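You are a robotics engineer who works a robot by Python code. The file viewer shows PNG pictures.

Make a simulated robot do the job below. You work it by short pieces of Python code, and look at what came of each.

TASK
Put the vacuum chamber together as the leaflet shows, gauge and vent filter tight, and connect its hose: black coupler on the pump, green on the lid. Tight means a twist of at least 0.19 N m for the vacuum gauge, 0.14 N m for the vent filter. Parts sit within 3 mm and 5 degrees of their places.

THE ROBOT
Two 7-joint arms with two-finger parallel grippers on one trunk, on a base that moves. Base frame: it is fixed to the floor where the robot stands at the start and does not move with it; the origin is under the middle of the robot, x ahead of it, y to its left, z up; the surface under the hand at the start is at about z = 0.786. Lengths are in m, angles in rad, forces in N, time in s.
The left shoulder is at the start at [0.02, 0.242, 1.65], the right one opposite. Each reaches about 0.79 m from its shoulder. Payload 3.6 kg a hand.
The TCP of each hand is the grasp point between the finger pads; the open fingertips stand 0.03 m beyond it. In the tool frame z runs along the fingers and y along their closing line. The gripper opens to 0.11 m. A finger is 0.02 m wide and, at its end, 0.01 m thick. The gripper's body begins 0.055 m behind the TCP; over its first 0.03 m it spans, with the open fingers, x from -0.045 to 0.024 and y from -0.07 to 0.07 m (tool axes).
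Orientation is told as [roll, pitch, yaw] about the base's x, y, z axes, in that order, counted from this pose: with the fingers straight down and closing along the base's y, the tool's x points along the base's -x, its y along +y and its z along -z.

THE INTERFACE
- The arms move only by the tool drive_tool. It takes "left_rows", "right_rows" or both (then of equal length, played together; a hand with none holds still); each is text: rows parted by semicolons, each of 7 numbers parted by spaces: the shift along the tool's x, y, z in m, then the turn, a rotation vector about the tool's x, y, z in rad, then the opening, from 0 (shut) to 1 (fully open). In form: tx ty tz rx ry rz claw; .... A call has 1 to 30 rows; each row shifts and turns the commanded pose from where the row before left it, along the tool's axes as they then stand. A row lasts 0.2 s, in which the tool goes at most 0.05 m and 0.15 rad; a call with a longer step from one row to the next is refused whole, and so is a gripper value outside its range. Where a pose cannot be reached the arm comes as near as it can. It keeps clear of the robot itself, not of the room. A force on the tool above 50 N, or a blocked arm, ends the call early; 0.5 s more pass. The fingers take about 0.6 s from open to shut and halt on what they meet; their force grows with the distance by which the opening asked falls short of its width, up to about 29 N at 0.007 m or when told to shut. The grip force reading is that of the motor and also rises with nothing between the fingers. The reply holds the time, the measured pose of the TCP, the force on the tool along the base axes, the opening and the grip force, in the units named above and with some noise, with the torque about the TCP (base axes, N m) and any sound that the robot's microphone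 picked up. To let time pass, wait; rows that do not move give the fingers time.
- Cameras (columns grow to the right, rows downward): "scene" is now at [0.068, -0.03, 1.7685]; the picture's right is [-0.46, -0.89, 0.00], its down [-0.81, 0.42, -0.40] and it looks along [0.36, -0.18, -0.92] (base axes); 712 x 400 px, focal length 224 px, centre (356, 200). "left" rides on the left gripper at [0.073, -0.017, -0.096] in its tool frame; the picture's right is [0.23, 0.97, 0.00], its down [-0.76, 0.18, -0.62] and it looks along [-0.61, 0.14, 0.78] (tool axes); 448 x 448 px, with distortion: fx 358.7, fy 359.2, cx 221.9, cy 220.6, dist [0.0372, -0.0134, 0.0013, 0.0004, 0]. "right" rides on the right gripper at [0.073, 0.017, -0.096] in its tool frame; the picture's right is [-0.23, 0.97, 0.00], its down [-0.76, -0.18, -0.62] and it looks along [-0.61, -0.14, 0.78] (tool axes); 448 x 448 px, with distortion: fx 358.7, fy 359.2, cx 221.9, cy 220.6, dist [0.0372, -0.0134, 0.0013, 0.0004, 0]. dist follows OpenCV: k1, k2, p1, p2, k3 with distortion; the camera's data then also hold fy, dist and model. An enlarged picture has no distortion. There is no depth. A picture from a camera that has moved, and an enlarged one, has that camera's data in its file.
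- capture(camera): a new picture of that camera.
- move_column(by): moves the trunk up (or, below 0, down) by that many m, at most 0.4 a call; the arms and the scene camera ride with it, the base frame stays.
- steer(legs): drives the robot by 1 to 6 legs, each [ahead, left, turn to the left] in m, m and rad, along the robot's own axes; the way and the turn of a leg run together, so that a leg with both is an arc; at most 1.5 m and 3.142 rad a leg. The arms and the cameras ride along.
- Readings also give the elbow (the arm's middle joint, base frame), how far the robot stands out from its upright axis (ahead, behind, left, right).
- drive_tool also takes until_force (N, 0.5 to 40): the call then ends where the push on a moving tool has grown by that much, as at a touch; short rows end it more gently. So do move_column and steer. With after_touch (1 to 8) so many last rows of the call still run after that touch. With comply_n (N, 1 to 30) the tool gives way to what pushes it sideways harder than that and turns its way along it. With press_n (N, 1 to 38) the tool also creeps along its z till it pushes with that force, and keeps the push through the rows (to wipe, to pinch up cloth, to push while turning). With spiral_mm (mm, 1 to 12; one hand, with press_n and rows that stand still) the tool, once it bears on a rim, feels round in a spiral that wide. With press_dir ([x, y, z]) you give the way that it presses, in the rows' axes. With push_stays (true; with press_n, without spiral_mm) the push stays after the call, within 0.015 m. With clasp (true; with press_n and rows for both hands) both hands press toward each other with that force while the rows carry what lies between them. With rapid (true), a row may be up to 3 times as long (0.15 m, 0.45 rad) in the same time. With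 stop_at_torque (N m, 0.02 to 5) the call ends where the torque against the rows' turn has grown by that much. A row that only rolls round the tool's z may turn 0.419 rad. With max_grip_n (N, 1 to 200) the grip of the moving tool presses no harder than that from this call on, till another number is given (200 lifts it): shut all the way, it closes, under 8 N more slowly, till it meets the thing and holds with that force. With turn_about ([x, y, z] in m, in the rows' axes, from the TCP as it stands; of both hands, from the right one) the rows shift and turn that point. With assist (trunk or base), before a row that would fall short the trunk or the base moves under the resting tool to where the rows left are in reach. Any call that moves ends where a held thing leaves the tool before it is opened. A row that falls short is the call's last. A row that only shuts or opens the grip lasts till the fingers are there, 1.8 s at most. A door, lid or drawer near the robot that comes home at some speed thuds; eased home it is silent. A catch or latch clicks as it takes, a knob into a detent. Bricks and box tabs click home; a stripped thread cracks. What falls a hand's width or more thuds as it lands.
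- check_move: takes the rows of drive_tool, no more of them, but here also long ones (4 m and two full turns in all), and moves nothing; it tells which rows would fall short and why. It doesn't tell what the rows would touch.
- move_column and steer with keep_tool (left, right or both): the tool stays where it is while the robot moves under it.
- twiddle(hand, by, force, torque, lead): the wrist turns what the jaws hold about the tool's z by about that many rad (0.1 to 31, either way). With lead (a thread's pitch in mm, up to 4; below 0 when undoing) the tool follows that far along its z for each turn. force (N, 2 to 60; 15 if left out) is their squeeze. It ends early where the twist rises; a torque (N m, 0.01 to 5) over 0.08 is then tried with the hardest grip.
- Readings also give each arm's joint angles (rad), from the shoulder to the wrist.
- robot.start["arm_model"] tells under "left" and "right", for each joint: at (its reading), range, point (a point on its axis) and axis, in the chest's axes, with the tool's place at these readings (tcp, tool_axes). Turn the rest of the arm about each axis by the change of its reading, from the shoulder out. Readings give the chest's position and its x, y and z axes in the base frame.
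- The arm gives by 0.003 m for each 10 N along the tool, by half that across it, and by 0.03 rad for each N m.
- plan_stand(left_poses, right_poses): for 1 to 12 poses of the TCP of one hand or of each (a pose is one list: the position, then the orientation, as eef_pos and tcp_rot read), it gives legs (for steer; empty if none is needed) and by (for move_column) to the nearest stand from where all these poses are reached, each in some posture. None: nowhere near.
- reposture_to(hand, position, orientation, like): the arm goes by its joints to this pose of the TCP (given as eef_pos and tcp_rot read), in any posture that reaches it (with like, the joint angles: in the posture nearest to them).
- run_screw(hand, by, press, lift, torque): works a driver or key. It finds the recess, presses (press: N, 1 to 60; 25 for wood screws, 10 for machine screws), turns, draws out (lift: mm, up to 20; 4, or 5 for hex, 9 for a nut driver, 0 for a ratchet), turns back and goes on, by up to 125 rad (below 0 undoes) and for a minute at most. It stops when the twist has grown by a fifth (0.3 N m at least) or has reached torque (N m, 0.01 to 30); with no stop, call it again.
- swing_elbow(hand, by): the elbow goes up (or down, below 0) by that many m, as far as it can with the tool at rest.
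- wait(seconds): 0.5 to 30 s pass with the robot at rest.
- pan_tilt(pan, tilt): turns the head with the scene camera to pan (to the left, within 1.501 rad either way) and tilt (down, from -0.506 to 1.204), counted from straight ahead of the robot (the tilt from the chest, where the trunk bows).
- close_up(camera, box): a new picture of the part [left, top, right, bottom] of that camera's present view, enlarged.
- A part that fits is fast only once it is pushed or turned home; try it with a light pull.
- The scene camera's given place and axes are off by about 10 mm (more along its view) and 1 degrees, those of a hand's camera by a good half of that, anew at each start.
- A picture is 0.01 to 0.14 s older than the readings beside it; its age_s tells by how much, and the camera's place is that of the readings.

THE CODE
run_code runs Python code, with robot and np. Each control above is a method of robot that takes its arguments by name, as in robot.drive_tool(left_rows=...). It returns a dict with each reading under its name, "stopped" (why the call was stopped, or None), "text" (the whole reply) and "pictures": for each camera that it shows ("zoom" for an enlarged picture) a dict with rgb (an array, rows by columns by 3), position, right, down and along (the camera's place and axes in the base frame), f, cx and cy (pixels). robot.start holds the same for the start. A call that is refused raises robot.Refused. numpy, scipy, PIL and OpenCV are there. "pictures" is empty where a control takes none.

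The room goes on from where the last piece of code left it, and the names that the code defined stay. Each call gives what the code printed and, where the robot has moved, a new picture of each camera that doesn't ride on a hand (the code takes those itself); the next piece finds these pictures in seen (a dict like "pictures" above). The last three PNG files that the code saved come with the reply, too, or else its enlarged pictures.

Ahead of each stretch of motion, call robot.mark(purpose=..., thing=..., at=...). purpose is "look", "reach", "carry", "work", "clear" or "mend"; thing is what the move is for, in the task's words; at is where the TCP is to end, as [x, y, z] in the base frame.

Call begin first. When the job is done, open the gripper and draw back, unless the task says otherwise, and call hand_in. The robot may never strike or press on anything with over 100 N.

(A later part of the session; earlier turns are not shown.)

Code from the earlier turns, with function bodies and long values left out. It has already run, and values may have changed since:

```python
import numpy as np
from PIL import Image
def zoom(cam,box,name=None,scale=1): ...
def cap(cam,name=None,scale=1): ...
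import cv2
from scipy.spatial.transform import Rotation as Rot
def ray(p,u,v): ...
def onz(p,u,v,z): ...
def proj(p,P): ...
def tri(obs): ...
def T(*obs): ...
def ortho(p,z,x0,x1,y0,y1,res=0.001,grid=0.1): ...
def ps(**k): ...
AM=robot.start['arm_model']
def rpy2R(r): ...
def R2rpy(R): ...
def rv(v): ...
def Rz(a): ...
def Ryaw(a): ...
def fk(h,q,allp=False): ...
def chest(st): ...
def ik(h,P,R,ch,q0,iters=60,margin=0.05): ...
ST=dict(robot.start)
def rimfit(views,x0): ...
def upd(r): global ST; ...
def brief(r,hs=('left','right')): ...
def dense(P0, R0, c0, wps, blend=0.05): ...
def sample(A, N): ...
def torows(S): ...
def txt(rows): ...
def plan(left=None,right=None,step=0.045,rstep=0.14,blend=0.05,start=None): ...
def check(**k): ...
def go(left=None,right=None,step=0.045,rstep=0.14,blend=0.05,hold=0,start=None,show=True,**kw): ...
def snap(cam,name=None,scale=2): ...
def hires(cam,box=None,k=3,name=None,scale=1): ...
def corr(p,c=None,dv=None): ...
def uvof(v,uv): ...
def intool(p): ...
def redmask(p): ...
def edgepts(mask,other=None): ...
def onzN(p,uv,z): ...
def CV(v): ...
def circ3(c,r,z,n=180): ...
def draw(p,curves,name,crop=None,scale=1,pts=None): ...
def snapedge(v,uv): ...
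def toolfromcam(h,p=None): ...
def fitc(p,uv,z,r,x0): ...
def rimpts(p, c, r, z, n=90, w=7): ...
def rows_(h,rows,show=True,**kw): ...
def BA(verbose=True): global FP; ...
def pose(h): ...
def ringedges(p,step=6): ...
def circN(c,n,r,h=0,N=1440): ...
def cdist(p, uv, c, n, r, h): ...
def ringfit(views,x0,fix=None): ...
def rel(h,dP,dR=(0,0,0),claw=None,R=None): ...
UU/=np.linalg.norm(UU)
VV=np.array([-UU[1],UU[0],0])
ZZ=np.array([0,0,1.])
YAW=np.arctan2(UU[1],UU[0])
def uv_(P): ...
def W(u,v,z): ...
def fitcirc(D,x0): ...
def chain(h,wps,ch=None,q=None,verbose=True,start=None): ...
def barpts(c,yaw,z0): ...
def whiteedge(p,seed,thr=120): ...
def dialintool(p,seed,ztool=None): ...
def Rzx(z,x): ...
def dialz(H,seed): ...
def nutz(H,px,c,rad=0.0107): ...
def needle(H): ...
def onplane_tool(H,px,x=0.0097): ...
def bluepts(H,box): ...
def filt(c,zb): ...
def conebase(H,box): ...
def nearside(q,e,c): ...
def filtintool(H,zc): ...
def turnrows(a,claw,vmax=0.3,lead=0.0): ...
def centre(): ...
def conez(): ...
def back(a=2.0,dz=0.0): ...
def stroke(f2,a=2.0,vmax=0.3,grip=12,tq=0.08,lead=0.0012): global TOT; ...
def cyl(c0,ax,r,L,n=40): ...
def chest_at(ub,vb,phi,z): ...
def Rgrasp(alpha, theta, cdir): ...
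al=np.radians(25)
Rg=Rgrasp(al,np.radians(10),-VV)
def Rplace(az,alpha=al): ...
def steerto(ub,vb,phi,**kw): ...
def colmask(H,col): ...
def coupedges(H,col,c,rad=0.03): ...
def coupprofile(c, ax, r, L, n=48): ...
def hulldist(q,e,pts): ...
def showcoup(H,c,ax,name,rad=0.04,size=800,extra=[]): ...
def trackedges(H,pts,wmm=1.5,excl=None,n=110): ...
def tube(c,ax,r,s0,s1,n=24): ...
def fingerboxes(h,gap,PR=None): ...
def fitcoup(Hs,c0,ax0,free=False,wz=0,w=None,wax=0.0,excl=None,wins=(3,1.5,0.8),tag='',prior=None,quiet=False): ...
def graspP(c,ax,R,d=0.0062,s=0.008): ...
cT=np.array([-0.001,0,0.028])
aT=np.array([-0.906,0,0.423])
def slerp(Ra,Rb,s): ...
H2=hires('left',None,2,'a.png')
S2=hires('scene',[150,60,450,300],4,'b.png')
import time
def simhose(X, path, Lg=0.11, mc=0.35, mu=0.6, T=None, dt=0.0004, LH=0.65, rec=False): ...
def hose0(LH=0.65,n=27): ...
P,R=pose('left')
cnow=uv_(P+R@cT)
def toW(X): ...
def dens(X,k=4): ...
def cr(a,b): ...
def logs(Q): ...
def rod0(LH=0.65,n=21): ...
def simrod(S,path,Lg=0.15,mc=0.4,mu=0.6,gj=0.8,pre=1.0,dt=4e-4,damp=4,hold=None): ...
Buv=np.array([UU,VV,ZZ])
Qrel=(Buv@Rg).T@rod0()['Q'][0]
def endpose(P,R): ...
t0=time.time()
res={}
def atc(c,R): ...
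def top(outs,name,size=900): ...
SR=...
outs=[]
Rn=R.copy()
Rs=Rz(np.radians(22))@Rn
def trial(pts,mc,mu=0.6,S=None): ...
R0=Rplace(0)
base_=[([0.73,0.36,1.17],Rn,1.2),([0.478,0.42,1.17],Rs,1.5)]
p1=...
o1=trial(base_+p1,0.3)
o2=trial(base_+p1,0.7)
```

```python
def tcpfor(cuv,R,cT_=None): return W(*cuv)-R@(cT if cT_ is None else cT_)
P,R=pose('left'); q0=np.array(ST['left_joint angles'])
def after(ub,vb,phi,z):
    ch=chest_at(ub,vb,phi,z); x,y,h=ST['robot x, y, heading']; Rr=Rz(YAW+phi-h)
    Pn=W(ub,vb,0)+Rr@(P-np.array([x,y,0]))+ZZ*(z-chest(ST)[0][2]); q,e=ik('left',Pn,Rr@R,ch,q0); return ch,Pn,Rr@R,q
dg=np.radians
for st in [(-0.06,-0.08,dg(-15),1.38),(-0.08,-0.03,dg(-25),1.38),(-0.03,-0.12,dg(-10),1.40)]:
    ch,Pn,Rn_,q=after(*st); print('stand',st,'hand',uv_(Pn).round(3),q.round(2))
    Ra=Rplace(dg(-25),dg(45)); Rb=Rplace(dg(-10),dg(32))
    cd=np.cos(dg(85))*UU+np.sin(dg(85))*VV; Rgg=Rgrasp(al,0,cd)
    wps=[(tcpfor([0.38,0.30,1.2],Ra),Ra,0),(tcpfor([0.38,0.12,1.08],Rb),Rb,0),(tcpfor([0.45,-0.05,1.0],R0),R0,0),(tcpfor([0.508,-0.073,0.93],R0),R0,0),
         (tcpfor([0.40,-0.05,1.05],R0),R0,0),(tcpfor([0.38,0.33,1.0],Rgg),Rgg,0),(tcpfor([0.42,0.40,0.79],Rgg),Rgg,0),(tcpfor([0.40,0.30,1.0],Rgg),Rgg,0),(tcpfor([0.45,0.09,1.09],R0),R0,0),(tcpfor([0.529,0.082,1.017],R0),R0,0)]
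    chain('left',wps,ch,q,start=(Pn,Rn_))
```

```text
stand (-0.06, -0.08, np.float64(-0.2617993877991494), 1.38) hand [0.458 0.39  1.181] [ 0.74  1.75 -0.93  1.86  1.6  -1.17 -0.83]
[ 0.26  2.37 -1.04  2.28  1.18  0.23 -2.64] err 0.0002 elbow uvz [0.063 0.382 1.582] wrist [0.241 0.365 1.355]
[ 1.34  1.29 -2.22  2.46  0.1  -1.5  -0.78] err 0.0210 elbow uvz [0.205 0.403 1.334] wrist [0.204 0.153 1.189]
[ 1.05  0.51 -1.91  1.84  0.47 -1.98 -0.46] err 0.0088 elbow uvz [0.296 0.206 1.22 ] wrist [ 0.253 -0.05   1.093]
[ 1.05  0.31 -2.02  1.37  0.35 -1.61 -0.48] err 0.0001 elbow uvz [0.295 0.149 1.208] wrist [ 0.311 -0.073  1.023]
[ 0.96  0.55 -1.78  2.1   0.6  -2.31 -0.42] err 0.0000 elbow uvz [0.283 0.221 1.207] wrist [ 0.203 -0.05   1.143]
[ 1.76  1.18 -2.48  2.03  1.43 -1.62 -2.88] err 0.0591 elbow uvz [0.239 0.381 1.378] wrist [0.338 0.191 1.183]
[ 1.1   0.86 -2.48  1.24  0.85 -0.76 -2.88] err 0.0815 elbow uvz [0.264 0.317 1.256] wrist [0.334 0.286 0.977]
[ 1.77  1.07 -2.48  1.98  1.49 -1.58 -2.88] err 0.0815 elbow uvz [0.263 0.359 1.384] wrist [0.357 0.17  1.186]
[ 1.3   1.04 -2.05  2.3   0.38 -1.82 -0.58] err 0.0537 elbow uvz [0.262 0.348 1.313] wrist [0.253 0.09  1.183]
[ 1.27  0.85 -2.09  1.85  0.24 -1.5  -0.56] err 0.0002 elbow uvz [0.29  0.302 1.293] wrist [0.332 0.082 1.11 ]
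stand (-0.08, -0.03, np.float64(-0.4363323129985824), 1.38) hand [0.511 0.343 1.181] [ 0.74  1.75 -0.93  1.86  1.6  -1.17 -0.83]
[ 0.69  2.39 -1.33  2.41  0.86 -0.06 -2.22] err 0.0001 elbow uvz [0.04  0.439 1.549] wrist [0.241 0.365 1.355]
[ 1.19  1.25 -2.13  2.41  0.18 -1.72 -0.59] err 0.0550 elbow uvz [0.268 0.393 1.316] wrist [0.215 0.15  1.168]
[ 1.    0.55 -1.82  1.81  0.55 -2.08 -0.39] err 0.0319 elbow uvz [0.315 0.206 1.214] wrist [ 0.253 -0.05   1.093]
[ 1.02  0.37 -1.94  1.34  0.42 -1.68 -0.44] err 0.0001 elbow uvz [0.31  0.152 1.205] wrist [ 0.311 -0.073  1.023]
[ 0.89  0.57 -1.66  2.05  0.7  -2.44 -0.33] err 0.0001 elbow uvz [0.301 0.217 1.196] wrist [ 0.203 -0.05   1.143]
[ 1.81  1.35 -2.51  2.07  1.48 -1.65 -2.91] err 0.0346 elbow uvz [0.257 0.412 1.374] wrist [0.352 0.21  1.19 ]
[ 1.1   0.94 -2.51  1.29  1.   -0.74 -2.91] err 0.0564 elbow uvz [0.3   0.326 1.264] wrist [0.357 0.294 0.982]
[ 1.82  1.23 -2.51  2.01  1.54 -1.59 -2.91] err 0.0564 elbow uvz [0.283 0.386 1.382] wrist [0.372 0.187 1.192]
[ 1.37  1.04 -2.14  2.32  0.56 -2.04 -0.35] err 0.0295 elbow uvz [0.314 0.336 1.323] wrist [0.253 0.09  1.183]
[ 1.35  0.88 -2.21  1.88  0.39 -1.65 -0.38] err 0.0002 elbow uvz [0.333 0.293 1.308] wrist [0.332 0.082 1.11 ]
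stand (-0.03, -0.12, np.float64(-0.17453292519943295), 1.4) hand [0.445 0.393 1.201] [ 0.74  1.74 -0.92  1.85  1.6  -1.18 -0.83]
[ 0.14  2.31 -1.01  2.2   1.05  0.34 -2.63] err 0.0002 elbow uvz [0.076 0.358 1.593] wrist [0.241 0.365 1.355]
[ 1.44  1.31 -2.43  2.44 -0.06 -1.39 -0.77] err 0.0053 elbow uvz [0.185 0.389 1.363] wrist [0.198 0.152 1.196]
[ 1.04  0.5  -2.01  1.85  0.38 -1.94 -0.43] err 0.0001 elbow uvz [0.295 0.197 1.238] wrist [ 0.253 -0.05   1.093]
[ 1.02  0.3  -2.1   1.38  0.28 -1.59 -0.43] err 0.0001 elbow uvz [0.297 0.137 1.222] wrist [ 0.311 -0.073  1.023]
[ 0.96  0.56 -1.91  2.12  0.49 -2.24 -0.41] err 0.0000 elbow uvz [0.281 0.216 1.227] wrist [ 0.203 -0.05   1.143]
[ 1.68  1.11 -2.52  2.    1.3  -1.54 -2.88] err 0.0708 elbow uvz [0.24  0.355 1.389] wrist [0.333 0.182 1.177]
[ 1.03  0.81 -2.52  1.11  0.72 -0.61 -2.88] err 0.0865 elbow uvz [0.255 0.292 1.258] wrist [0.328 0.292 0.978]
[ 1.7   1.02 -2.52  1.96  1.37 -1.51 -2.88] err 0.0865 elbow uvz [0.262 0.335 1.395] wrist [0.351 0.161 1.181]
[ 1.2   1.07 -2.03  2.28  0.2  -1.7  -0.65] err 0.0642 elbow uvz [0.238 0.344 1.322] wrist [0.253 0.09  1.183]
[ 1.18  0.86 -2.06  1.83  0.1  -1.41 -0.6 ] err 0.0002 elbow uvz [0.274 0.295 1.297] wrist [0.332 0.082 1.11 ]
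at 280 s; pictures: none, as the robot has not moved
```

```python
rng=np.random.default_rng(0)
lo,hi=np.array(AM['left']['range']).T
def sols(h,P,R,ch,n=40):
    out=[]; lo,hi=np.array(AM[h]['range']).T
    for i in range(n):
        q,e=ik(h,P,R,ch,lo+(hi-lo)*rng.random(7),iters=80)
        if e<1e-3: out.append(q)
    return out
def follow(h,q,ch,start,wps,stepn=20):
    A=dense(start[0],start[1],0,wps,0.04); worst=0; Qs=[q]
    for a in A[np.unique(np.r_[np.arange(0,len(A),stepn),len(A)-1])]:
        q,e=ik(h,a[:3],Rot.from_quat(a[3:7]).as_matrix(),ch,q,iters=15); worst=max(worst,e); Qs.append(q)
    Qs=np.array(Qs); return Qs,worst
def elb(h,q,ch): return uv_(ch[1]@fk(h,q,True)[2][3]+ch[0])
for st in [(-0.06,-0.08,dg(-15),1.38),(-0.08,0.0,dg(-35),1.36),(-0.05,0.05,dg(-42),1.36)]:
  ch=chest_at(*st)
  for G,ang in (([0.42,0.40,0.79],80),([0.33,0.38,0.79],100)):
    cd=np.cos(dg(ang))*UU+np.sin(dg(ang))*VV; Rgg=Rgrasp(al,0,cd); Pp=tcpfor(G,Rgg)
    Rm=slerp(Rgg,R0,0.4)
    wps=[(Pp+ZZ*0.05,Rgg,0),(tcpfor([0.38,0.30,1.03],Rm),Rm,0),(tcpfor([0.44,0.09,1.09],R0),R0,0),(tcpfor([0.529,0.082,1.07],R0),R0,0),(tcpfor([0.529,0.082,1.017],R0),R0,0)]
    print(st,G,ang)
    L=[]
    for q in sols('left',Pp,Rgg,ch):
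        Qs,w=follow('left',q,ch,(Pp,Rgg),wps); L.append((round(w,3),-np.minimum(q-lo,hi-q).min(),q,Qs))
    L.sort(key=lambda x:x[:2])
    for w,mg,q,Qs in L[:3]: print('  ',w,q.round(2),elb('left',q,ch).round(2),'->',Qs[-1].round(2),elb('left',Qs[-1],ch).round(2),'travel %.1f'%np.abs(np.diff(Qs,axis=0)).sum())
```

```text
(-0.06, -0.08, np.float64(-0.2617993877991494), 1.38) [0.42, 0.4, 0.79] 80
   0.035 [ 0.39  0.83 -0.85  0.92  0.93 -1.17  2.23] [0.18 0.33 1.17] -> [ 0.08 -0.34  0.4   1.84  0.2  -0.73  2.95] [0.05 0.04 1.08] travel 12.1
   0.035 [ 0.67  0.91 -1.48  0.92  1.17 -0.99  2.37] [0.22 0.33 1.21] -> [ 0.08 -0.35  0.4   1.84  0.2  -0.73  2.95] [0.05 0.04 1.08] travel 12.7
   0.035 [ 0.35  0.19  0.74  0.92 -0.15 -1.22  1.43] [0.16 0.19 1.1 ] -> [ 0.08 -0.35  0.4   1.84  0.2  -0.73  2.94] [0.05 0.04 1.08] travel 11.8
(-0.06, -0.08, np.float64(-0.2617993877991494), 1.38) [0.33, 0.38, 0.79] 100
   0.0 [ 0.04  0.22  0.45  1.24  2.42  1.6  -2.02] [0.08 0.22 1.08] -> [ 0.04 -0.26  0.27  1.85  2.8   0.76 -0.31] [0.04 0.07 1.08] travel 9.3
   0.0 [ 1.04 -0.01  2.28  1.24  1.54  0.48 -2.58] [0.28 0.1  1.2 ] -> [ 0.04 -0.26  0.27  1.85  2.8   0.76 -0.31] [0.04 0.07 1.08] travel 14.0
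   0.0 [ 0.62 -0.16  1.56  1.24  1.84  1.03 -2.48] [0.2  0.08 1.12] -> [ 0.04 -0.26  0.27  1.85  2.8   0.76 -0.31] [0.04 0.07 1.08] travel 12.4
(-0.08, 0.0, np.float64(-0.6108652381980153), 1.36) [0.42, 0.4, 0.79] 80
   0.032 [-0.04  0.19  0.78  1.35  2.47  1.53 -2.3 ] [0.13 0.25 1.06] -> [-0.04 -0.26  0.41  2.05  2.55  0.86 -0.07] [0.05 0.12 1.05] travel 10.5
   0.032 [-0.06  0.21  0.76  1.35  2.49  1.53 -2.28] [0.13 0.25 1.06] -> [-0.04 -0.26  0.41  2.05  2.55  0.86 -0.07] [0.05 0.12 1.05] travel 10.4
   0.032 [ 0.36 -0.02  1.38  1.35  2.15  1.26 -2.69] [0.18 0.14 1.06] -> [-0.04 -0.26  0.41  2.05  2.55  0.86 -0.07] [0.05 0.12 1.05] travel 12.6
(-0.08, 0.0, np.float64(-0.6108652381980153), 1.36) [0.33, 0.38, 0.79] 100
   0.033 [ 0.5   1.28 -1.67  1.57  1.18 -1.04 -2.92] [0.29 0.39 1.25] -> [ 0.91  1.14 -1.66  2.05  0.35 -1.79 -0.54] [0.34 0.33 1.26] travel 9.9
   0.033 [ 0.41  1.28 -1.55  1.57  1.18 -1.06 -2.93] [0.29 0.39 1.25] -> [ 0.85  1.14 -1.58  2.05  0.34 -1.78 -0.57] [0.34 0.34 1.25] travel 9.8
   0.062 [ 0.24 -0.19  1.35  1.57 -0.22 -1.45  1.56] [0.13 0.11 1.06] -> [ 1.58 -0.32  2.51  2.01  0.73 -1.34  1.26] [ 0.29 -0.06  1.33] travel 8.7
(-0.05, 0.05, np.float64(-0.7330382858376184), 1.36) [0.42, 0.4, 0.79] 80
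   0.1 [ 0.64 -0.12  1.91  1.55 -0.48 -1.01  0.72] [0.26 0.08 1.1 ] -> [ 1.54 -0.31  2.48  2.11  0.76 -1.4   1.39] [ 0.31 -0.05  1.32] travel 8.7
   0.107 [-0.15  0.02  0.89  1.55  0.2  -1.57  1.77] [0.13 0.26 1.05] -> [ 1.54 -0.28  2.46  2.11  0.72 -1.45  1.42] [ 0.32 -0.05  1.32] travel 10.8
   0.107 [-0.14  0.01  0.91  1.55  0.19 -1.56  1.75] [0.13 0.25 1.05] -> [ 1.54 -0.28  2.46  2.11  0.72 -1.45  1.42] [ 0.32 -0.05  1.32] travel 10.7
(-0.05, 0.05, np.float64(-0.7330382858376184), 1.36) [0.33, 0.38, 0.79] 100
   0.068 [-0.04  1.28 -1.15  1.73  1.07 -1.16 -2.69] [0.33 0.42 1.24] -> [ 0.44  1.09 -1.16  2.14  0.36 -2.02 -0.56] [0.37 0.35 1.21] travel 10.5
   0.068 [-0.52  0.18  0.49  1.73  2.58  1.83 -1.63] [0.08 0.35 1.09] -> [-0.18 -0.21  0.27  2.14  2.27  0.96  0.25] [0.07 0.19 1.05] travel 9.2
   0.068 [-0.52  0.2   0.47  1.73  2.6   1.83 -1.61] [0.08 0.36 1.09] -> [-0.18 -0.2   0.27  2.14  2.27  0.96  0.26] [0.07 0.19 1.05] travel 9.2
at 280 s; pictures: none, as the robot has not moved
```

```python
x_,y_,h_=ST['robot x, y, heading']; ub0,vb0=uv_([x_,y_])[:2]; ph0=h_-YAW; print(ub0,vb0,np.degrees(ph0))
P,R=pose('left'); q0=np.array(ST['left_joint angles'])
zc=1.31; dz=zc-chest(ST)[0][2]
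chA=chest_at(ub0,vb0,ph0,zc); qA,e=ik('left',P+ZZ*dz,R,chA,q0); print(qA.round(2),e)
def ride(Pp,Rp,st):
    Rr=Rz(st[2]-ph0); return W(st[0],st[1],0)+Rr@(Pp-W(ub0,vb0,0)),Rr@Rp
for az,pit,cpos,st in [(-25,35,[0.74,0.37,1.29],(-0.13,-0.10,dg(-15))),(-10,45,[0.74,0.37,1.30],(-0.13,-0.08,dg(-20)))]:
    RA=Rplace(dg(az),dg(pit)); PA=tcpfor(cpos,RA)
    q=chain('left',[(PA,RA,0)],chA,qA,start=(P+ZZ*dz,R))
    PB,RB=ride(PA,RA,st); print('after steer',uv_(PB+RB@cT)); chB=chest_at(*st,zc)
    Rm=Rplace(dg(0),dg(30))
    wps=[(tcpfor([0.38,0.25,1.17],Rm),Rm,0),(tcpfor([0.39,0.08,1.06],R0),R0,0),(tcpfor([0.47,-0.06,1.0],R0),R0,0),(tcpfor([0.508,-0.073,0.93],R0),R0,0)]
    q=chain('left',wps,chB,q,start=(PB,RB))
    for G,ang in (([0.45,0.42,0.79],75),([0.36,0.42,0.79],95)):
        cd=np.cos(dg(ang))*UU+np.sin(dg(ang))*VV; Rgg=Rgrasp(al,0,cd)@Rz(np.pi); Rd=R0@Rz(np.pi); Rm2=slerp(Rgg,Rd,0.4); Rm3=slerp(R0,Rgg,0.5)
        print('green',G,ang)
        chain('left',[(tcpfor([0.42,-0.06,1.0],R0),R0,0),(tcpfor([0.36,0.15,1.05],Rm3),Rm3,0),(tcpfor([G[0],G[1],0.9],Rgg),Rgg,0),(tcpfor(G,Rgg),Rgg,0),(tcpfor([0.40,0.30,1.03],Rm2),Rm2,0),(tcpfor([0.44,0.09,1.09],Rd),Rd,0),(tcpfor([0.529,0.082,1.017],Rd),Rd,0)],chB,q,start=(wps[-1][0],R0))
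```

```text
0.06349607812905135 0.17802499280221698 -41.99768973683248
[ 0.76  1.79 -0.94  1.89  1.6  -1.13 -0.84] 0.00011361343539411212
[ 1.07  2.18 -0.93  2.06  1.73 -0.77 -2.47] err 0.0001 elbow uvz [0.344 0.614 1.408] wrist [0.579 0.445 1.416]
after steer [0.3856 0.3782 1.29  ]
[ 1.22  1.93 -1.38  2.46  0.7  -0.94 -1.51] err 0.0008 elbow uvz [-0.021  0.434  1.347] wrist [0.192 0.251 1.28 ]
[ 1.05  1.17 -1.6   2.4   0.39 -1.77 -0.85] err 0.0146 elbow uvz [0.163 0.358 1.227] wrist [0.193 0.08  1.153]
[ 1.07  0.63 -1.59  1.83  0.42 -1.74 -0.87] err 0.0001 elbow uvz [0.235 0.217 1.166] wrist [ 0.273 -0.06   1.093]
[ 1.05  0.49 -1.68  1.47  0.27 -1.47 -0.84] err 0.0002 elbow uvz [0.237 0.177 1.149] wrist [ 0.311 -0.073  1.023]
green [0.45, 0.42, 0.79] 75
[ 0.98  0.64 -1.56  1.98  0.43 -1.93 -0.8 ] err 0.0002 elbow uvz [0.221 0.224 1.147] wrist [ 0.223 -0.06   1.093]
[ 0.74  1.1  -1.    2.37  1.29 -2.42 -0.27] err 0.0000 elbow uvz [0.153 0.351 1.192] wrist [0.227 0.071 1.204]
[ 0.73  1.1  -0.89  1.1   1.28 -1.49 -1.08] err 0.0001 elbow uvz [0.153 0.351 1.192] wrist [0.426 0.332 1.098]
[ 0.75  0.79 -0.94  0.54  1.1  -1.11 -1.36] err 0.0002 elbow uvz [0.185 0.278 1.138] wrist [0.426 0.332 0.988]
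[ 0.46  1.67 -0.74  1.93  1.52 -1.06 -0.15] err 0.0001 elbow uvz [0.069 0.421 1.327] wrist [0.312 0.298 1.229]
[ 0.48  1.07 -0.75  2.3   0.43 -1.58  1.8 ] err 0.0001 elbow uvz [0.126 0.355 1.164] wrist [0.242 0.09  1.181]
[ 0.59  0.88 -0.86  1.83  0.22 -1.22  1.66] err 0.0000 elbow uvz [0.153 0.309 1.133] wrist [0.331 0.082 1.108]
green [0.36, 0.42, 0.79] 95
[ 0.98  0.64 -1.56  1.98  0.43 -1.93 -0.8 ] err 0.0002 elbow uvz [0.221 0.224 1.147] wrist [ 0.223 -0.06   1.093]
[ 0.66  0.97 -0.88  2.32  1.55 -2.81  0.09] err 0.0002 elbow uvz [0.157 0.328 1.16 ] wrist [0.239 0.053 1.203]
[ 0.35  1.23 -0.62  1.42  1.4  -1.72 -0.55] err 0.0001 elbow uvz [0.103 0.386 1.201] wrist [0.368 0.329 1.098]
[ 0.39  0.96 -0.68  1.04  1.13 -1.45 -0.73] err 0.0001 elbow uvz [0.118 0.338 1.134] wrist [0.368 0.329 0.988]
[ 0.17  1.62 -0.4   1.9   1.6  -1.21  0.08] err 0.0001 elbow uvz [0.079 0.418 1.317] wrist [0.326 0.291 1.235]
[ 0.28  0.91 -0.48  2.3   0.41 -1.57  1.58] err 0.0002 elbow uvz [0.101 0.335 1.117] wrist [0.242 0.09  1.181]
[ 0.44  0.77 -0.63  1.83  0.19 -1.19  1.47] err 0.0002 elbow uvz [0.133 0.293 1.1  ] wrist [0.331 0.082 1.108]
[ 0.97  2.03 -0.65  2.02  1.79 -1.33 -1.97] err 0.0001 elbow uvz [0.388 0.599 1.401] wrist [0.589 0.397 1.455]
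after steer [0.4253 0.3514 1.3   ]
[ 1.21  2.03 -1.4   2.44  0.69 -0.85 -1.53] err 0.0260 elbow uvz [-0.003  0.442  1.359] wrist [0.214 0.268 1.28 ]
[ 1.    1.21 -1.59  2.45  0.43 -1.89 -0.75] err 0.0398 elbow uvz [0.192 0.36  1.228] wrist [0.193 0.08  1.153]
[ 1.05  0.67 -1.58  1.87  0.47 -1.83 -0.79] err 0.0001 elbow uvz [0.257 0.22  1.166] wrist [ 0.273 -0.06   1.093]
[ 1.04  0.54 -1.67  1.52  0.31 -1.56 -0.78] err 0.0002 elbow uvz [0.257 0.182 1.15 ] wrist [ 0.311 -0.073  1.023]
green [0.45, 0.42, 0.79] 75
[ 0.95  0.67 -1.54  2.01  0.48 -2.04 -0.72] err 0.0002 elbow uvz [0.243 0.224 1.145] wrist [ 0.223 -0.06   1.093]
[ 0.64  1.14 -0.93  2.43  1.38 -2.55 -0.11] err 0.0001 elbow uvz [0.178 0.356 1.192] wrist [0.227 0.071 1.204]
[ 0.55  1.23 -0.81  1.24  1.33 -1.47 -0.97] err 0.0001 elbow uvz [0.162 0.376 1.208] wrist [0.426 0.332 1.098]
[ 0.57  0.94 -0.86  0.8   1.12 -1.18 -1.18] err 0.0002 elbow uvz [0.182 0.318 1.142] wrist [0.426 0.332 0.988]
[ 0.33  1.86 -0.78  2.02  1.45 -0.83 -0.05] err 0.0001 elbow uvz [0.097 0.419 1.381] wrist [0.312 0.298 1.229]
[ 0.55  1.18 -0.89  2.36  0.46 -1.68  2.01] err 0.0001 elbow uvz [0.165 0.369 1.196] wrist [0.242 0.09  1.181]
[ 0.64  1.   -0.99  1.9   0.24 -1.32  1.87] err 0.0000 elbow uvz [0.187 0.328 1.16 ] wrist [0.331 0.082 1.108]
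green [0.36, 0.42, 0.79] 95
[ 0.95  0.67 -1.54  2.01  0.48 -2.04 -0.72] err 0.0002 elbow uvz [0.243 0.224 1.145] wrist [ 0.223 -0.06   1.093]
[ 0.15  0.33 -0.13  2.37  0.8  -2.81 -0.77] err 0.0015 elbow uvz [0.078 0.205 1.016] wrist [0.239 0.053 1.203]
[ 0.05  0.64  0.41  1.53  0.95 -2.23 -0.79] err 0.0000 elbow uvz [0.081 0.309 1.065] wrist [0.368 0.329 1.098]
[ 0.08  0.64  0.19  1.17  0.72 -1.71 -0.92] err 0.0001 elbow uvz [0.09  0.301 1.064] wrist [0.368 0.329 0.988]
[ 0.22  0.47  0.64  1.99  1.55 -2.73  0.13] err 0.0002 elbow uvz [0.108 0.258 1.046] wrist [0.326 0.291 1.235]
[ 0.11 -0.21  0.29  2.36  0.25 -1.42  0.29] err 0.0002 elbow uvz [0.014 0.065 1.004] wrist [0.242 0.09  1.181]
[ 0.23 -0.09  0.3   1.9   0.13 -1.05  0.28] err 0.0000 elbow uvz [0.06  0.087 1.007] wrist [0.331 0.082 1.108]
at 280 s; pictures: none, as the robot has not moved
```

```python
RA=Rplace(dg(-25),dg(35)); cA=[0.74,0.37,1.29]; st=(-0.13,-0.10,dg(-15)); PA=tcpfor(cA,RA); PB,RB=ride(PA,RA,st); Rm=Rplace(0,dg(30))
cB=uv_(PB+RB@cT)
pp=[(cnow+[0,0,dz],Rn,1.0),(cA,RA,1.5),(cB,RB,2.0),(cB,RB,0.6),([0.39,0.25,1.17],Rm,0.8),([0.40,0.08,1.07],R0,0.9),([0.47,-0.06,1.02],R0,0.9),([0.508,-0.073,0.93],R0,1.5)]
for mc,nm in((0.3,'a.png'),(0.7,'b.png')):
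    o=trial(pp,mc); top(o,nm); print([x['X'][-1].round(3).tolist() for x in o])
```

```text
[[0.704, 0.275, 0.79], [0.827, 0.451, 0.803], [0.537, 0.447, 0.815], [0.472, 0.459, 0.815], [0.471, 0.453, 0.79], [0.471, 0.453, 0.79], [0.47, 0.41, 0.79], [0.472, 0.39, 0.79]]
[[0.709, 0.275, 0.79], [0.747, 0.318, 0.79], [0.644, 0.386, 0.79], [0.617, 0.392, 0.79], [0.617, 0.392, 0.79], [0.617, 0.392, 0.79], [0.617, 0.392, 0.79], [0.617, 0.392, 0.79]]
at 280 s; pictures: a.png, b.png
```

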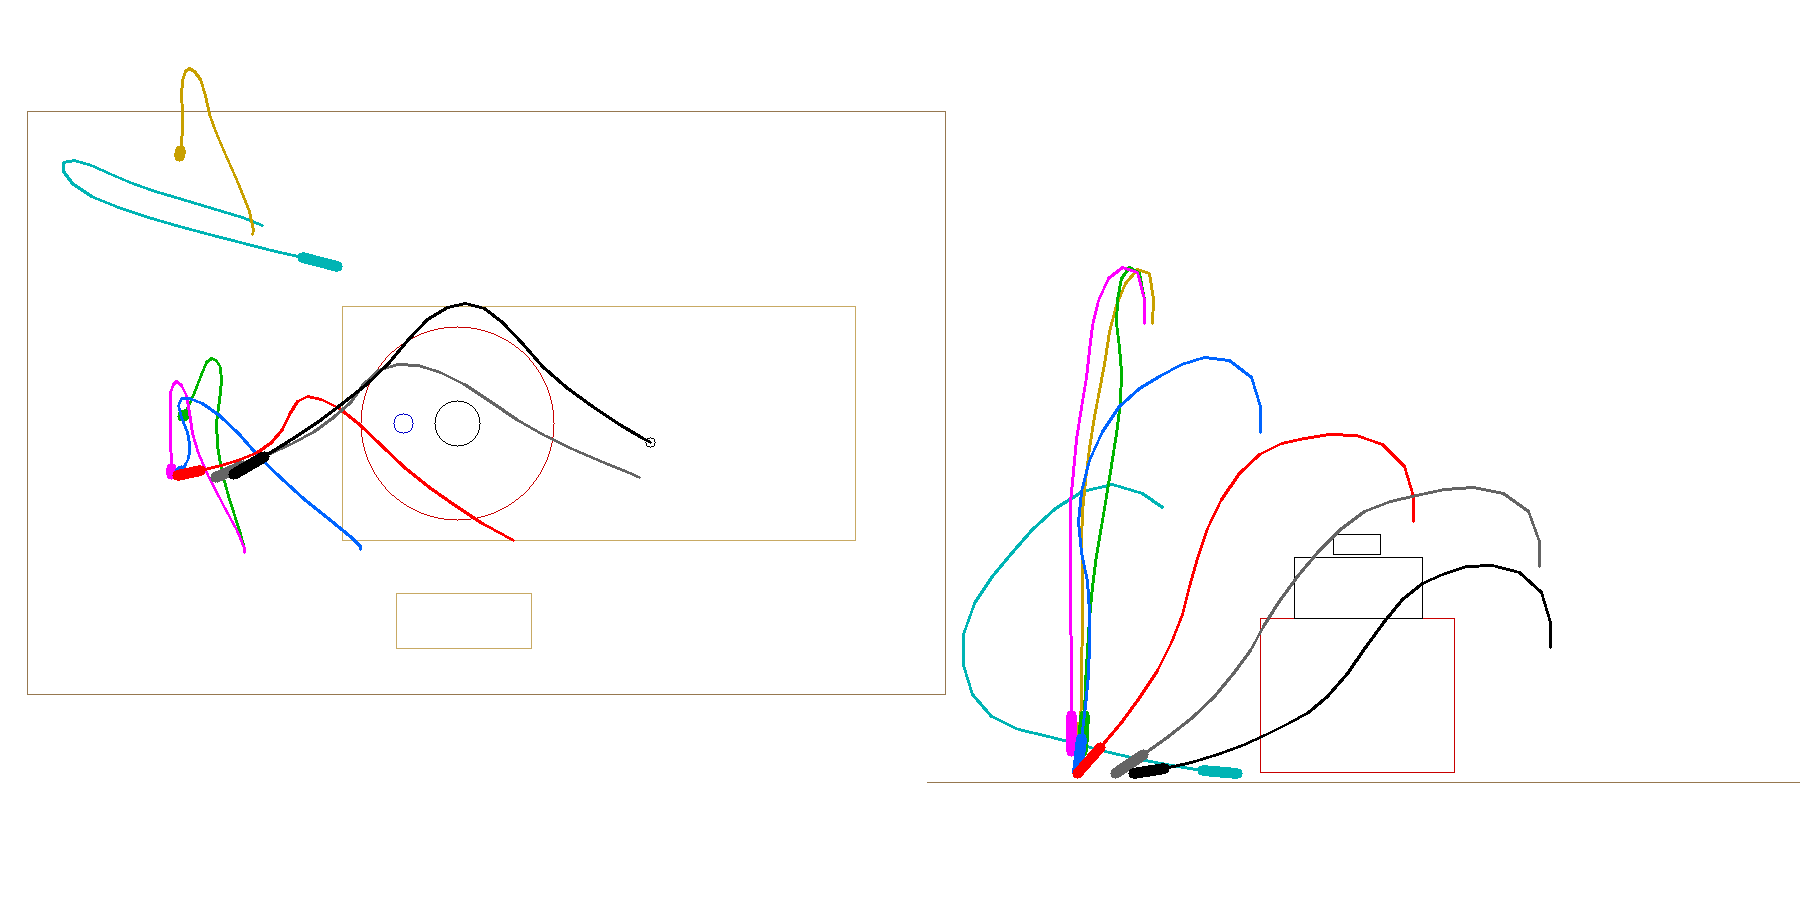

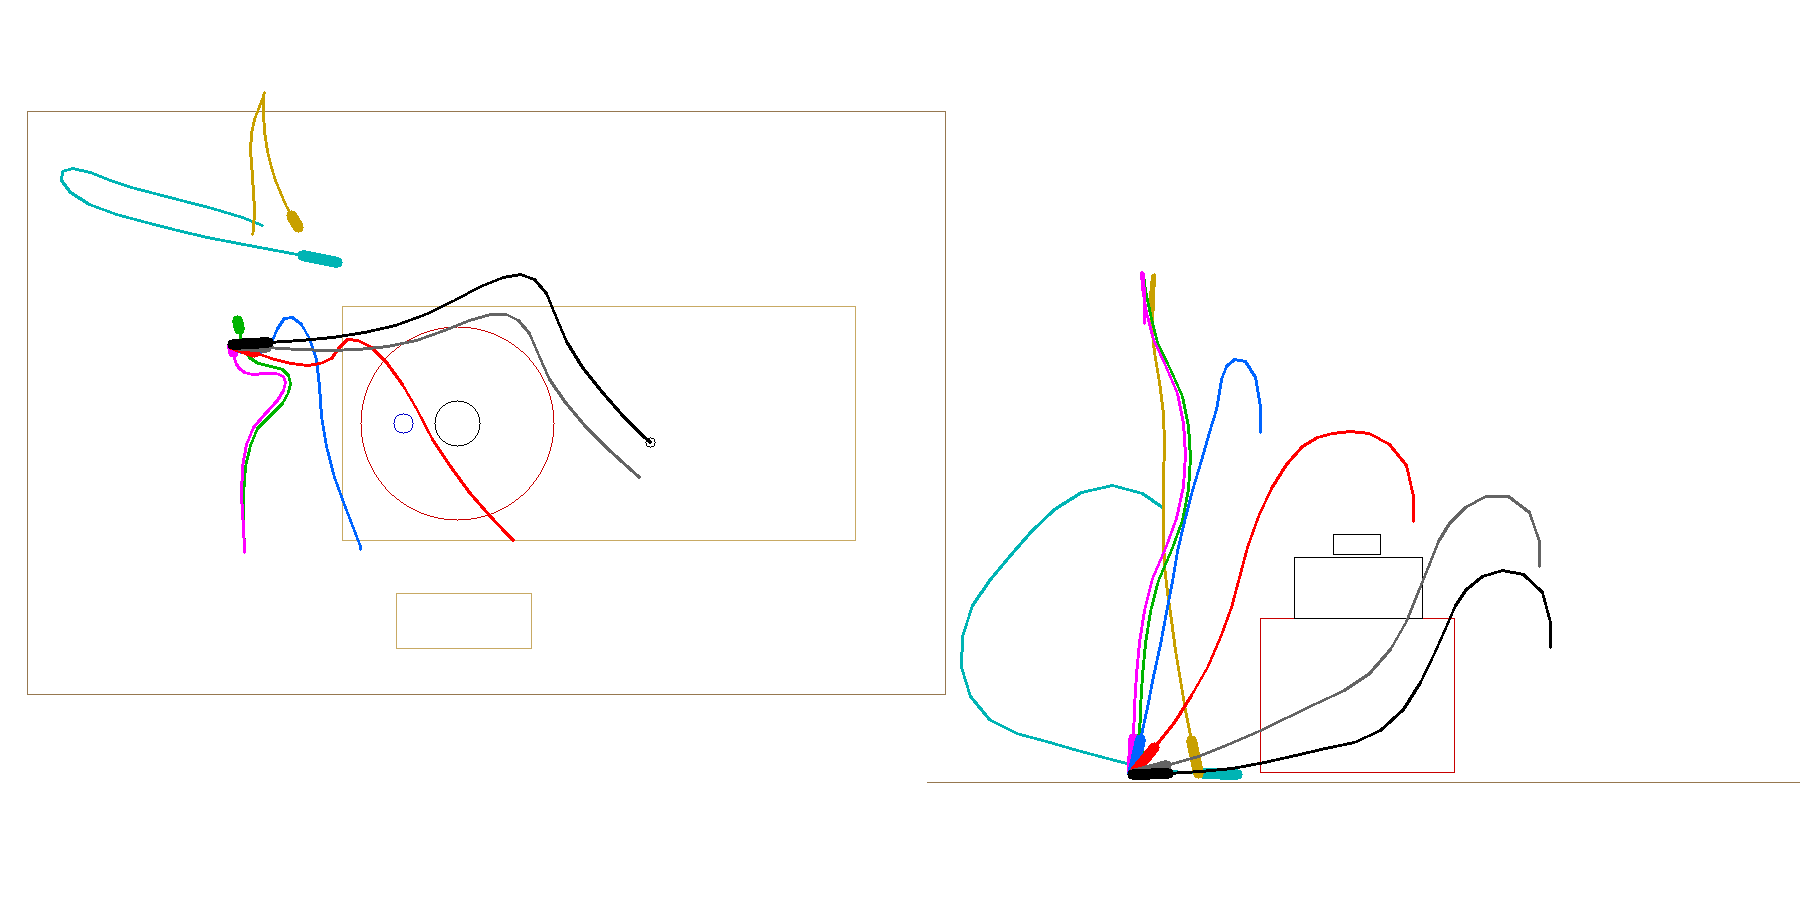

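```python
def lean(az,toV,toU=0):  # Rplace with the hose end leaning toward +V / +U
    return rv(-UU*dg(toV))@rv(VV*dg(toU))@Rplace(dg(az))
print(Buv@(-lean(0,40,10)@aT))
RB=lean(10,45,0); Rr=Rz(st[2]-ph0); RA=Rr.T@RB; cA=[0.73,0.35,1.33]; PA=tcpfor(cA,RA); PB,RB=ride(PA,RA,st); cB=uv_(PB+RB@cT); print(cB,np.degrees(Rot.from_matrix(RA@R.T).magnitude()))
q=chain('left',[(PA,RA,0)],chA,qA,start=(P+ZZ*dz,R)); chB=chest_at(*st,zc)
seq=[([0.36,0.24,1.19],lean(8,40,-5),0.8),([0.39,0.06,1.06],lean(5,25,-5),0.9),([0.47,-0.06,1.0],R0,0.9),([0.508,-0.073,0.93],R0,1.5)]
chain('left',[(tcpfor(c,Rr_),Rr_,0) for c,Rr_,T in seq],chB,q,start=(PB,RB))
pp=[(cnow+[0,0,dz],Rn,1.0),(cA,RA,1.5),(cB,RB,2.0),(cB,RB,0.6)]+seq
for mc,nm in((0.3,'a.png'),(0.7,'b.png')):
    o=trial(pp,mc); top(o,nm); print([x['X'][-1].round(3).tolist() for x in o])
```

```text
[0.1732 0.633  0.7544]
[0.3858 0.3558 1.33  ] 56.33454226684738
[ 1.32  2.16 -1.05  2.02  2.04 -0.66 -2.13] err 0.0001 elbow uvz [0.335 0.627 1.369] wrist [0.576 0.475 1.42 ]
[ 1.67  2.08 -1.8   2.46  0.53 -0.63 -1.05] err 0.0163 elbow uvz [-0.075  0.432  1.297] wrist [0.169 0.281 1.263]
[ 1.48  1.07 -2.17  2.38  0.3  -1.8  -0.12] err 0.0277 elbow uvz [0.201 0.333 1.268] wrist [0.186 0.076 1.136]
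[ 1.49  0.52 -2.13  1.83  0.65 -1.74 -0.48] err 0.0000 elbow uvz [0.276 0.18  1.254] wrist [ 0.273 -0.06   1.093]
[ 1.37  0.38 -2.19  1.47  0.51 -1.49 -0.48] err 0.0002 elbow uvz [0.272 0.138 1.217] wrist [ 0.311 -0.073  1.023]
[[0.704, 0.275, 0.79], [0.754, 0.413, 0.791], [0.426, 0.477, 0.797], [0.356, 0.475, 0.798], [0.362, 0.471, 0.79], [0.362, 0.471, 0.79], [0.378, 0.4, 0.79], [0.389, 0.36, 0.79]]
[[0.709, 0.275, 0.79], [0.717, 0.296, 0.79], [0.547, 0.454, 0.79], [0.495, 0.462, 0.79], [0.495, 0.462, 0.79], [0.495, 0.462, 0.79], [0.495, 0.46, 0.79], [0.494, 0.448, 0.79]]
at 280 s; pictures: a.png, b.png
```

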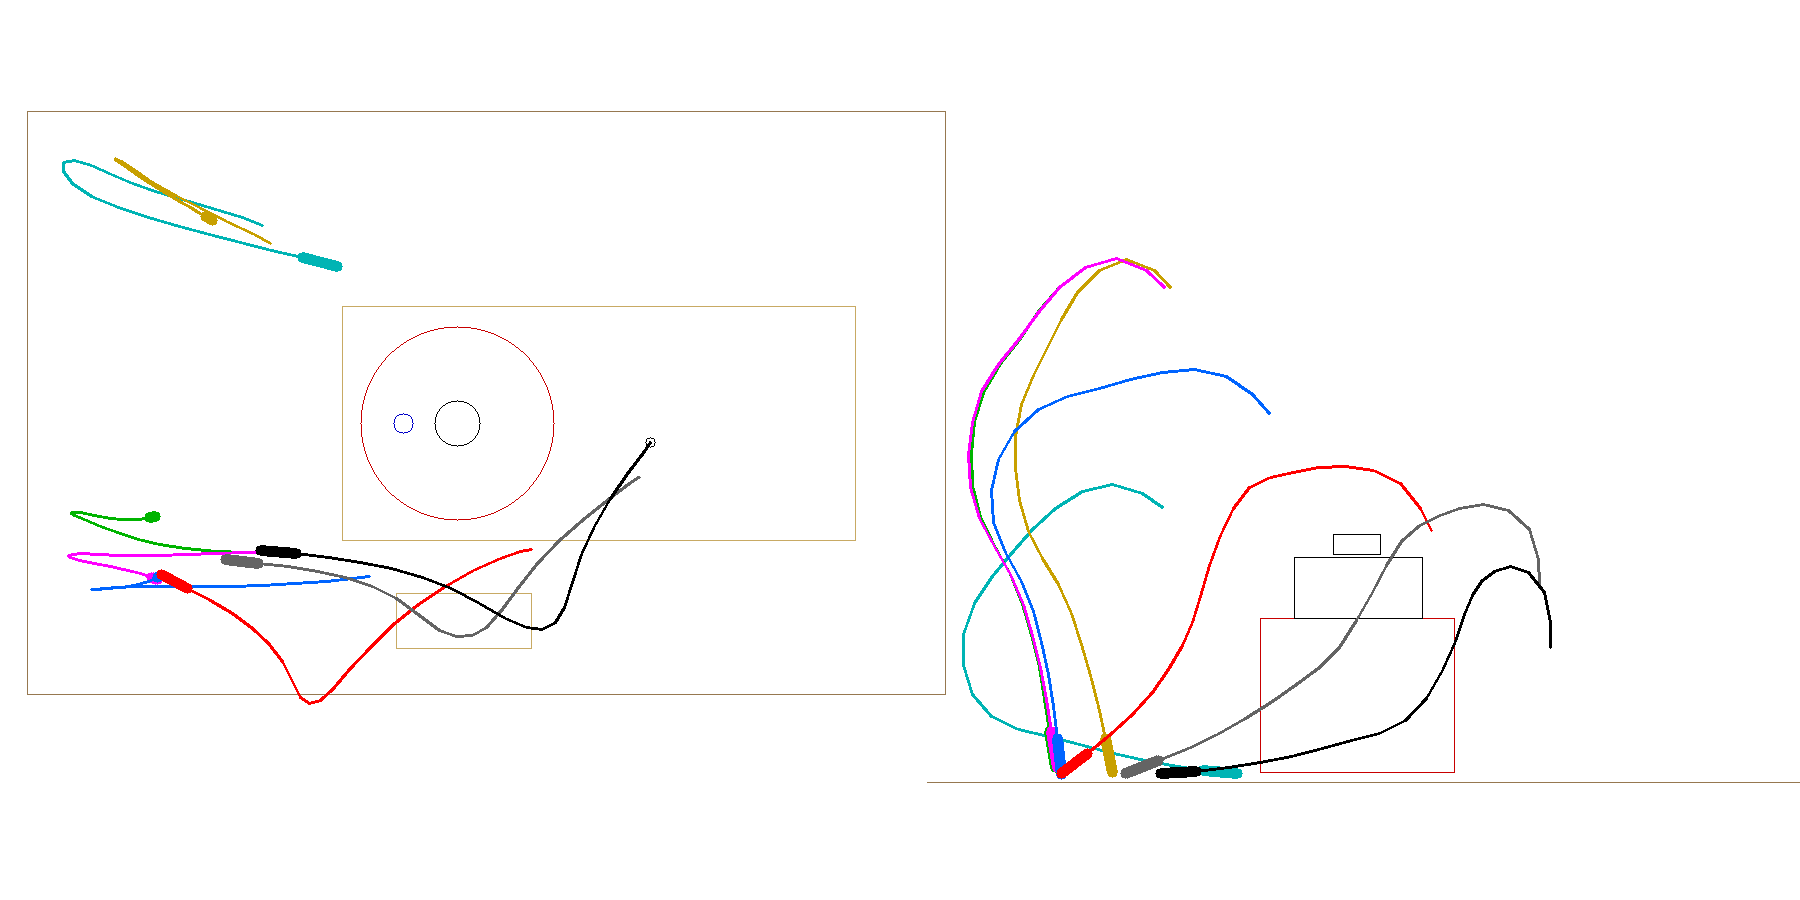

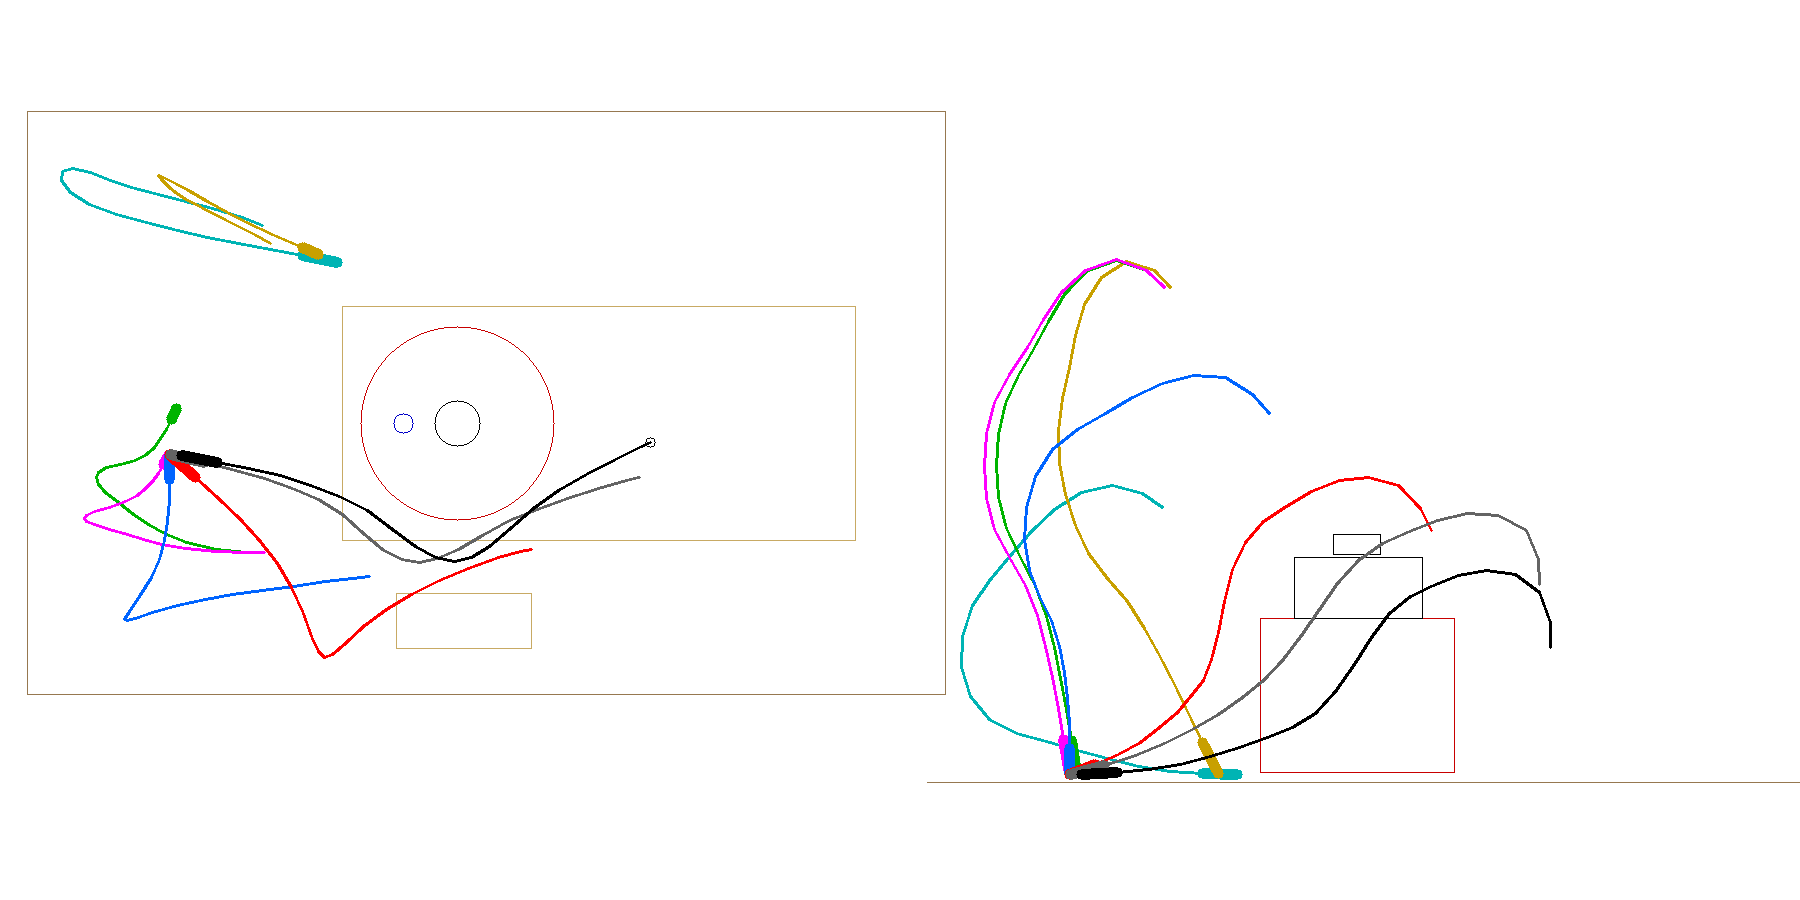

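```python
robot.mark(purpose='carry',thing='black coupler',at=[0.43,-0.23,0.97])
r=upd(robot.move_column(by=float(dz))); brief(r); print(chest(ST)[0])
check(left=[(PA,RA,0)])
```

```text
t 282.2 stopped: None
  left p [0.8181, 0.0837, 1.1102] rot [0.44, 0.194, -2.476] F [0.3, -0.7, -1.0] M [-0.05, 0.0, 0.0] gap 0.0207 gf 28.4 q [0.349, 1.88, -0.667, 1.874, 1.604, -0.942, -0.84]
  right p [-0.0207, -0.3184, 1.0809] rot [-0.001, 1.182, -2.646] F [0.4, -0.1, 0.2] M [0.0, 0.0, 0.02] gap 0.0461 gf 0.0 q [-0.058, 1.154, 0.002, 1.71, 2.859, -1.73, 2.094]
[0.1282 0.1249 1.3121]
10 rows: every row is in reach
at 282 s; pictures: scene
```

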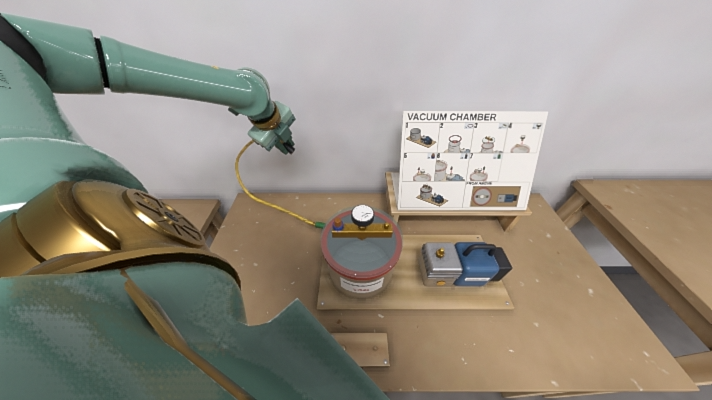

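```python
print(uv_(chest(ST)[0]),chest(ST)[1][:,0],chA[0])
r=go(left=[(PA,RA,0)],step=0.03,rstep=0.12)
S3=hires('scene',[130,0,430,300],3)
res=[trial([(cnow+[0,0,dz],Rn,1.5),(cA,RA,1.8),(cA,RA,0.8)],mc)[-1] for mc in(0.25,0.45,0.7)]
draw(corr(S3),[toW(dens(x['X'],4)) for x in res],'a.png')
H3=hires('left',None,2,'b.png')
```

```text
[0.0779 0.1611 1.3121] [ 0.4701 -0.8806 -0.0598] [0.1308 0.1262 1.31  ]
11 rows
t 285.3 stopped: None
  left p [0.7939, 0.1004, 1.3423] rot [1.038, 0.626, -2.941] F [0.3, 0.2, -1.1] M [-0.01, 0.09, -0.03] gap 0.0207 gf 28.3 q [1.213, 2.185, -1.018, 2.007, 2.124, -0.592, -2.229]
  >> left joints allow a turn about the tool's z of: [0.873, -5.934]
  err left [ 0.0007 -0.0021  0.0003] [-0.0012  0.0034 -0.0072]
at 289 s; pictures: scene, a.png, b.png
```

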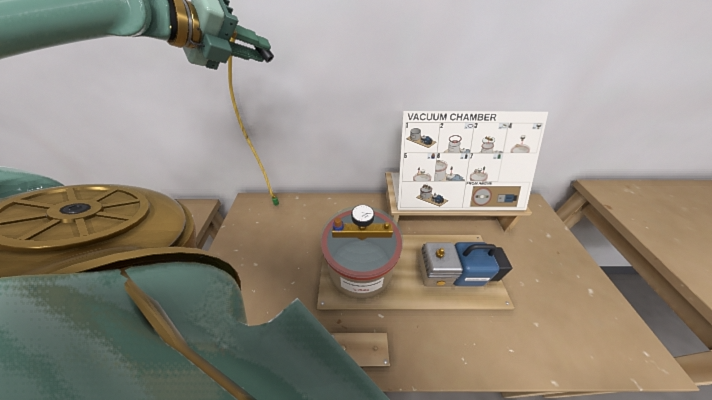

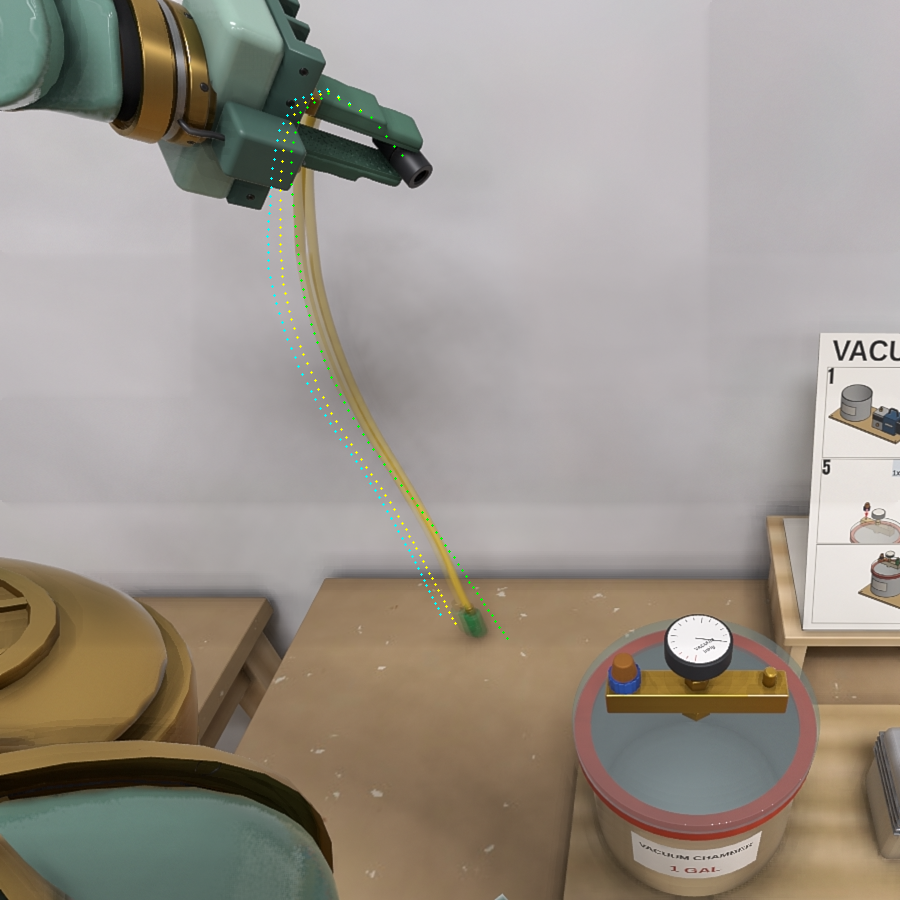

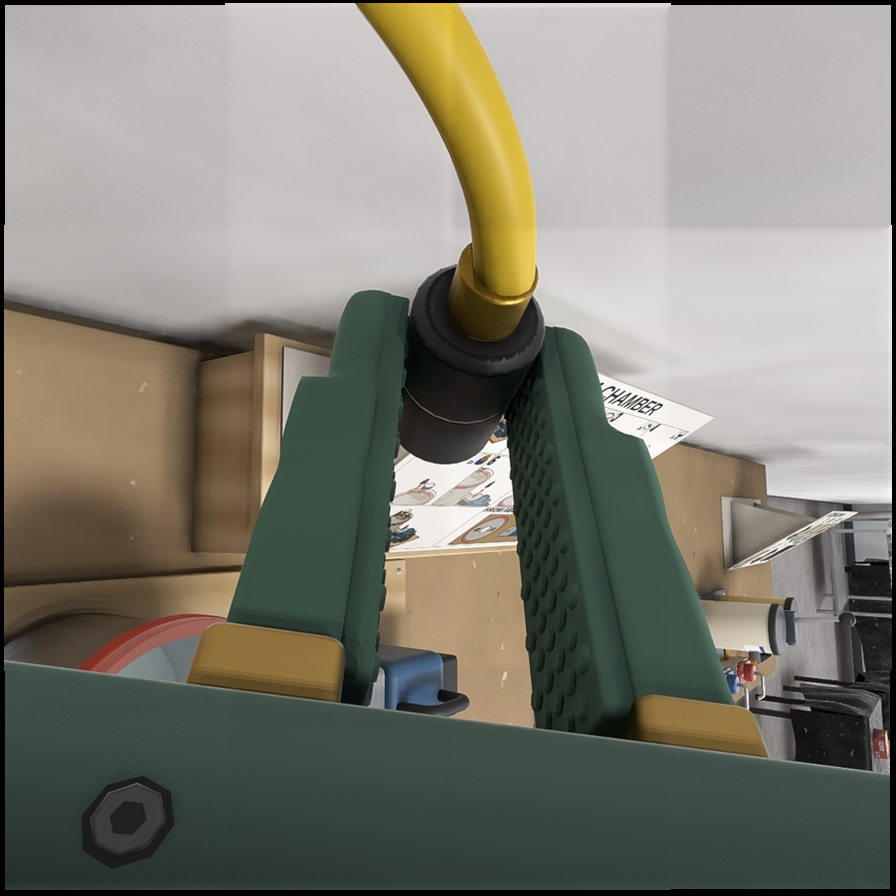

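```python
robot.mark(purpose='carry',thing='black coupler',at=list(map(float,PB)))
r=steerto(*st)
S4=hires('scene',[150,0,550,400],2.5,'a.png')
H4=hires('left',None,2,'b.png')
```

```text
leg [-0.0377 -0.3398] 0.47119857633960804
base [-0.1314 -0.1067] -14.323828232013712 None [0.4, 0.282, 0.663, 0.599]
left [0.3583 0.36   1.3435] elbow [-0.0992  0.4155  1.3881] [-0.1, -0.4, -0.6]
right [ 0.1139 -0.5227  1.0806] elbow [-0.2081 -0.6307  1.1815] [-0.8, -0.4, -0.4]
at 294 s; pictures: scene, a.png, b.png
```

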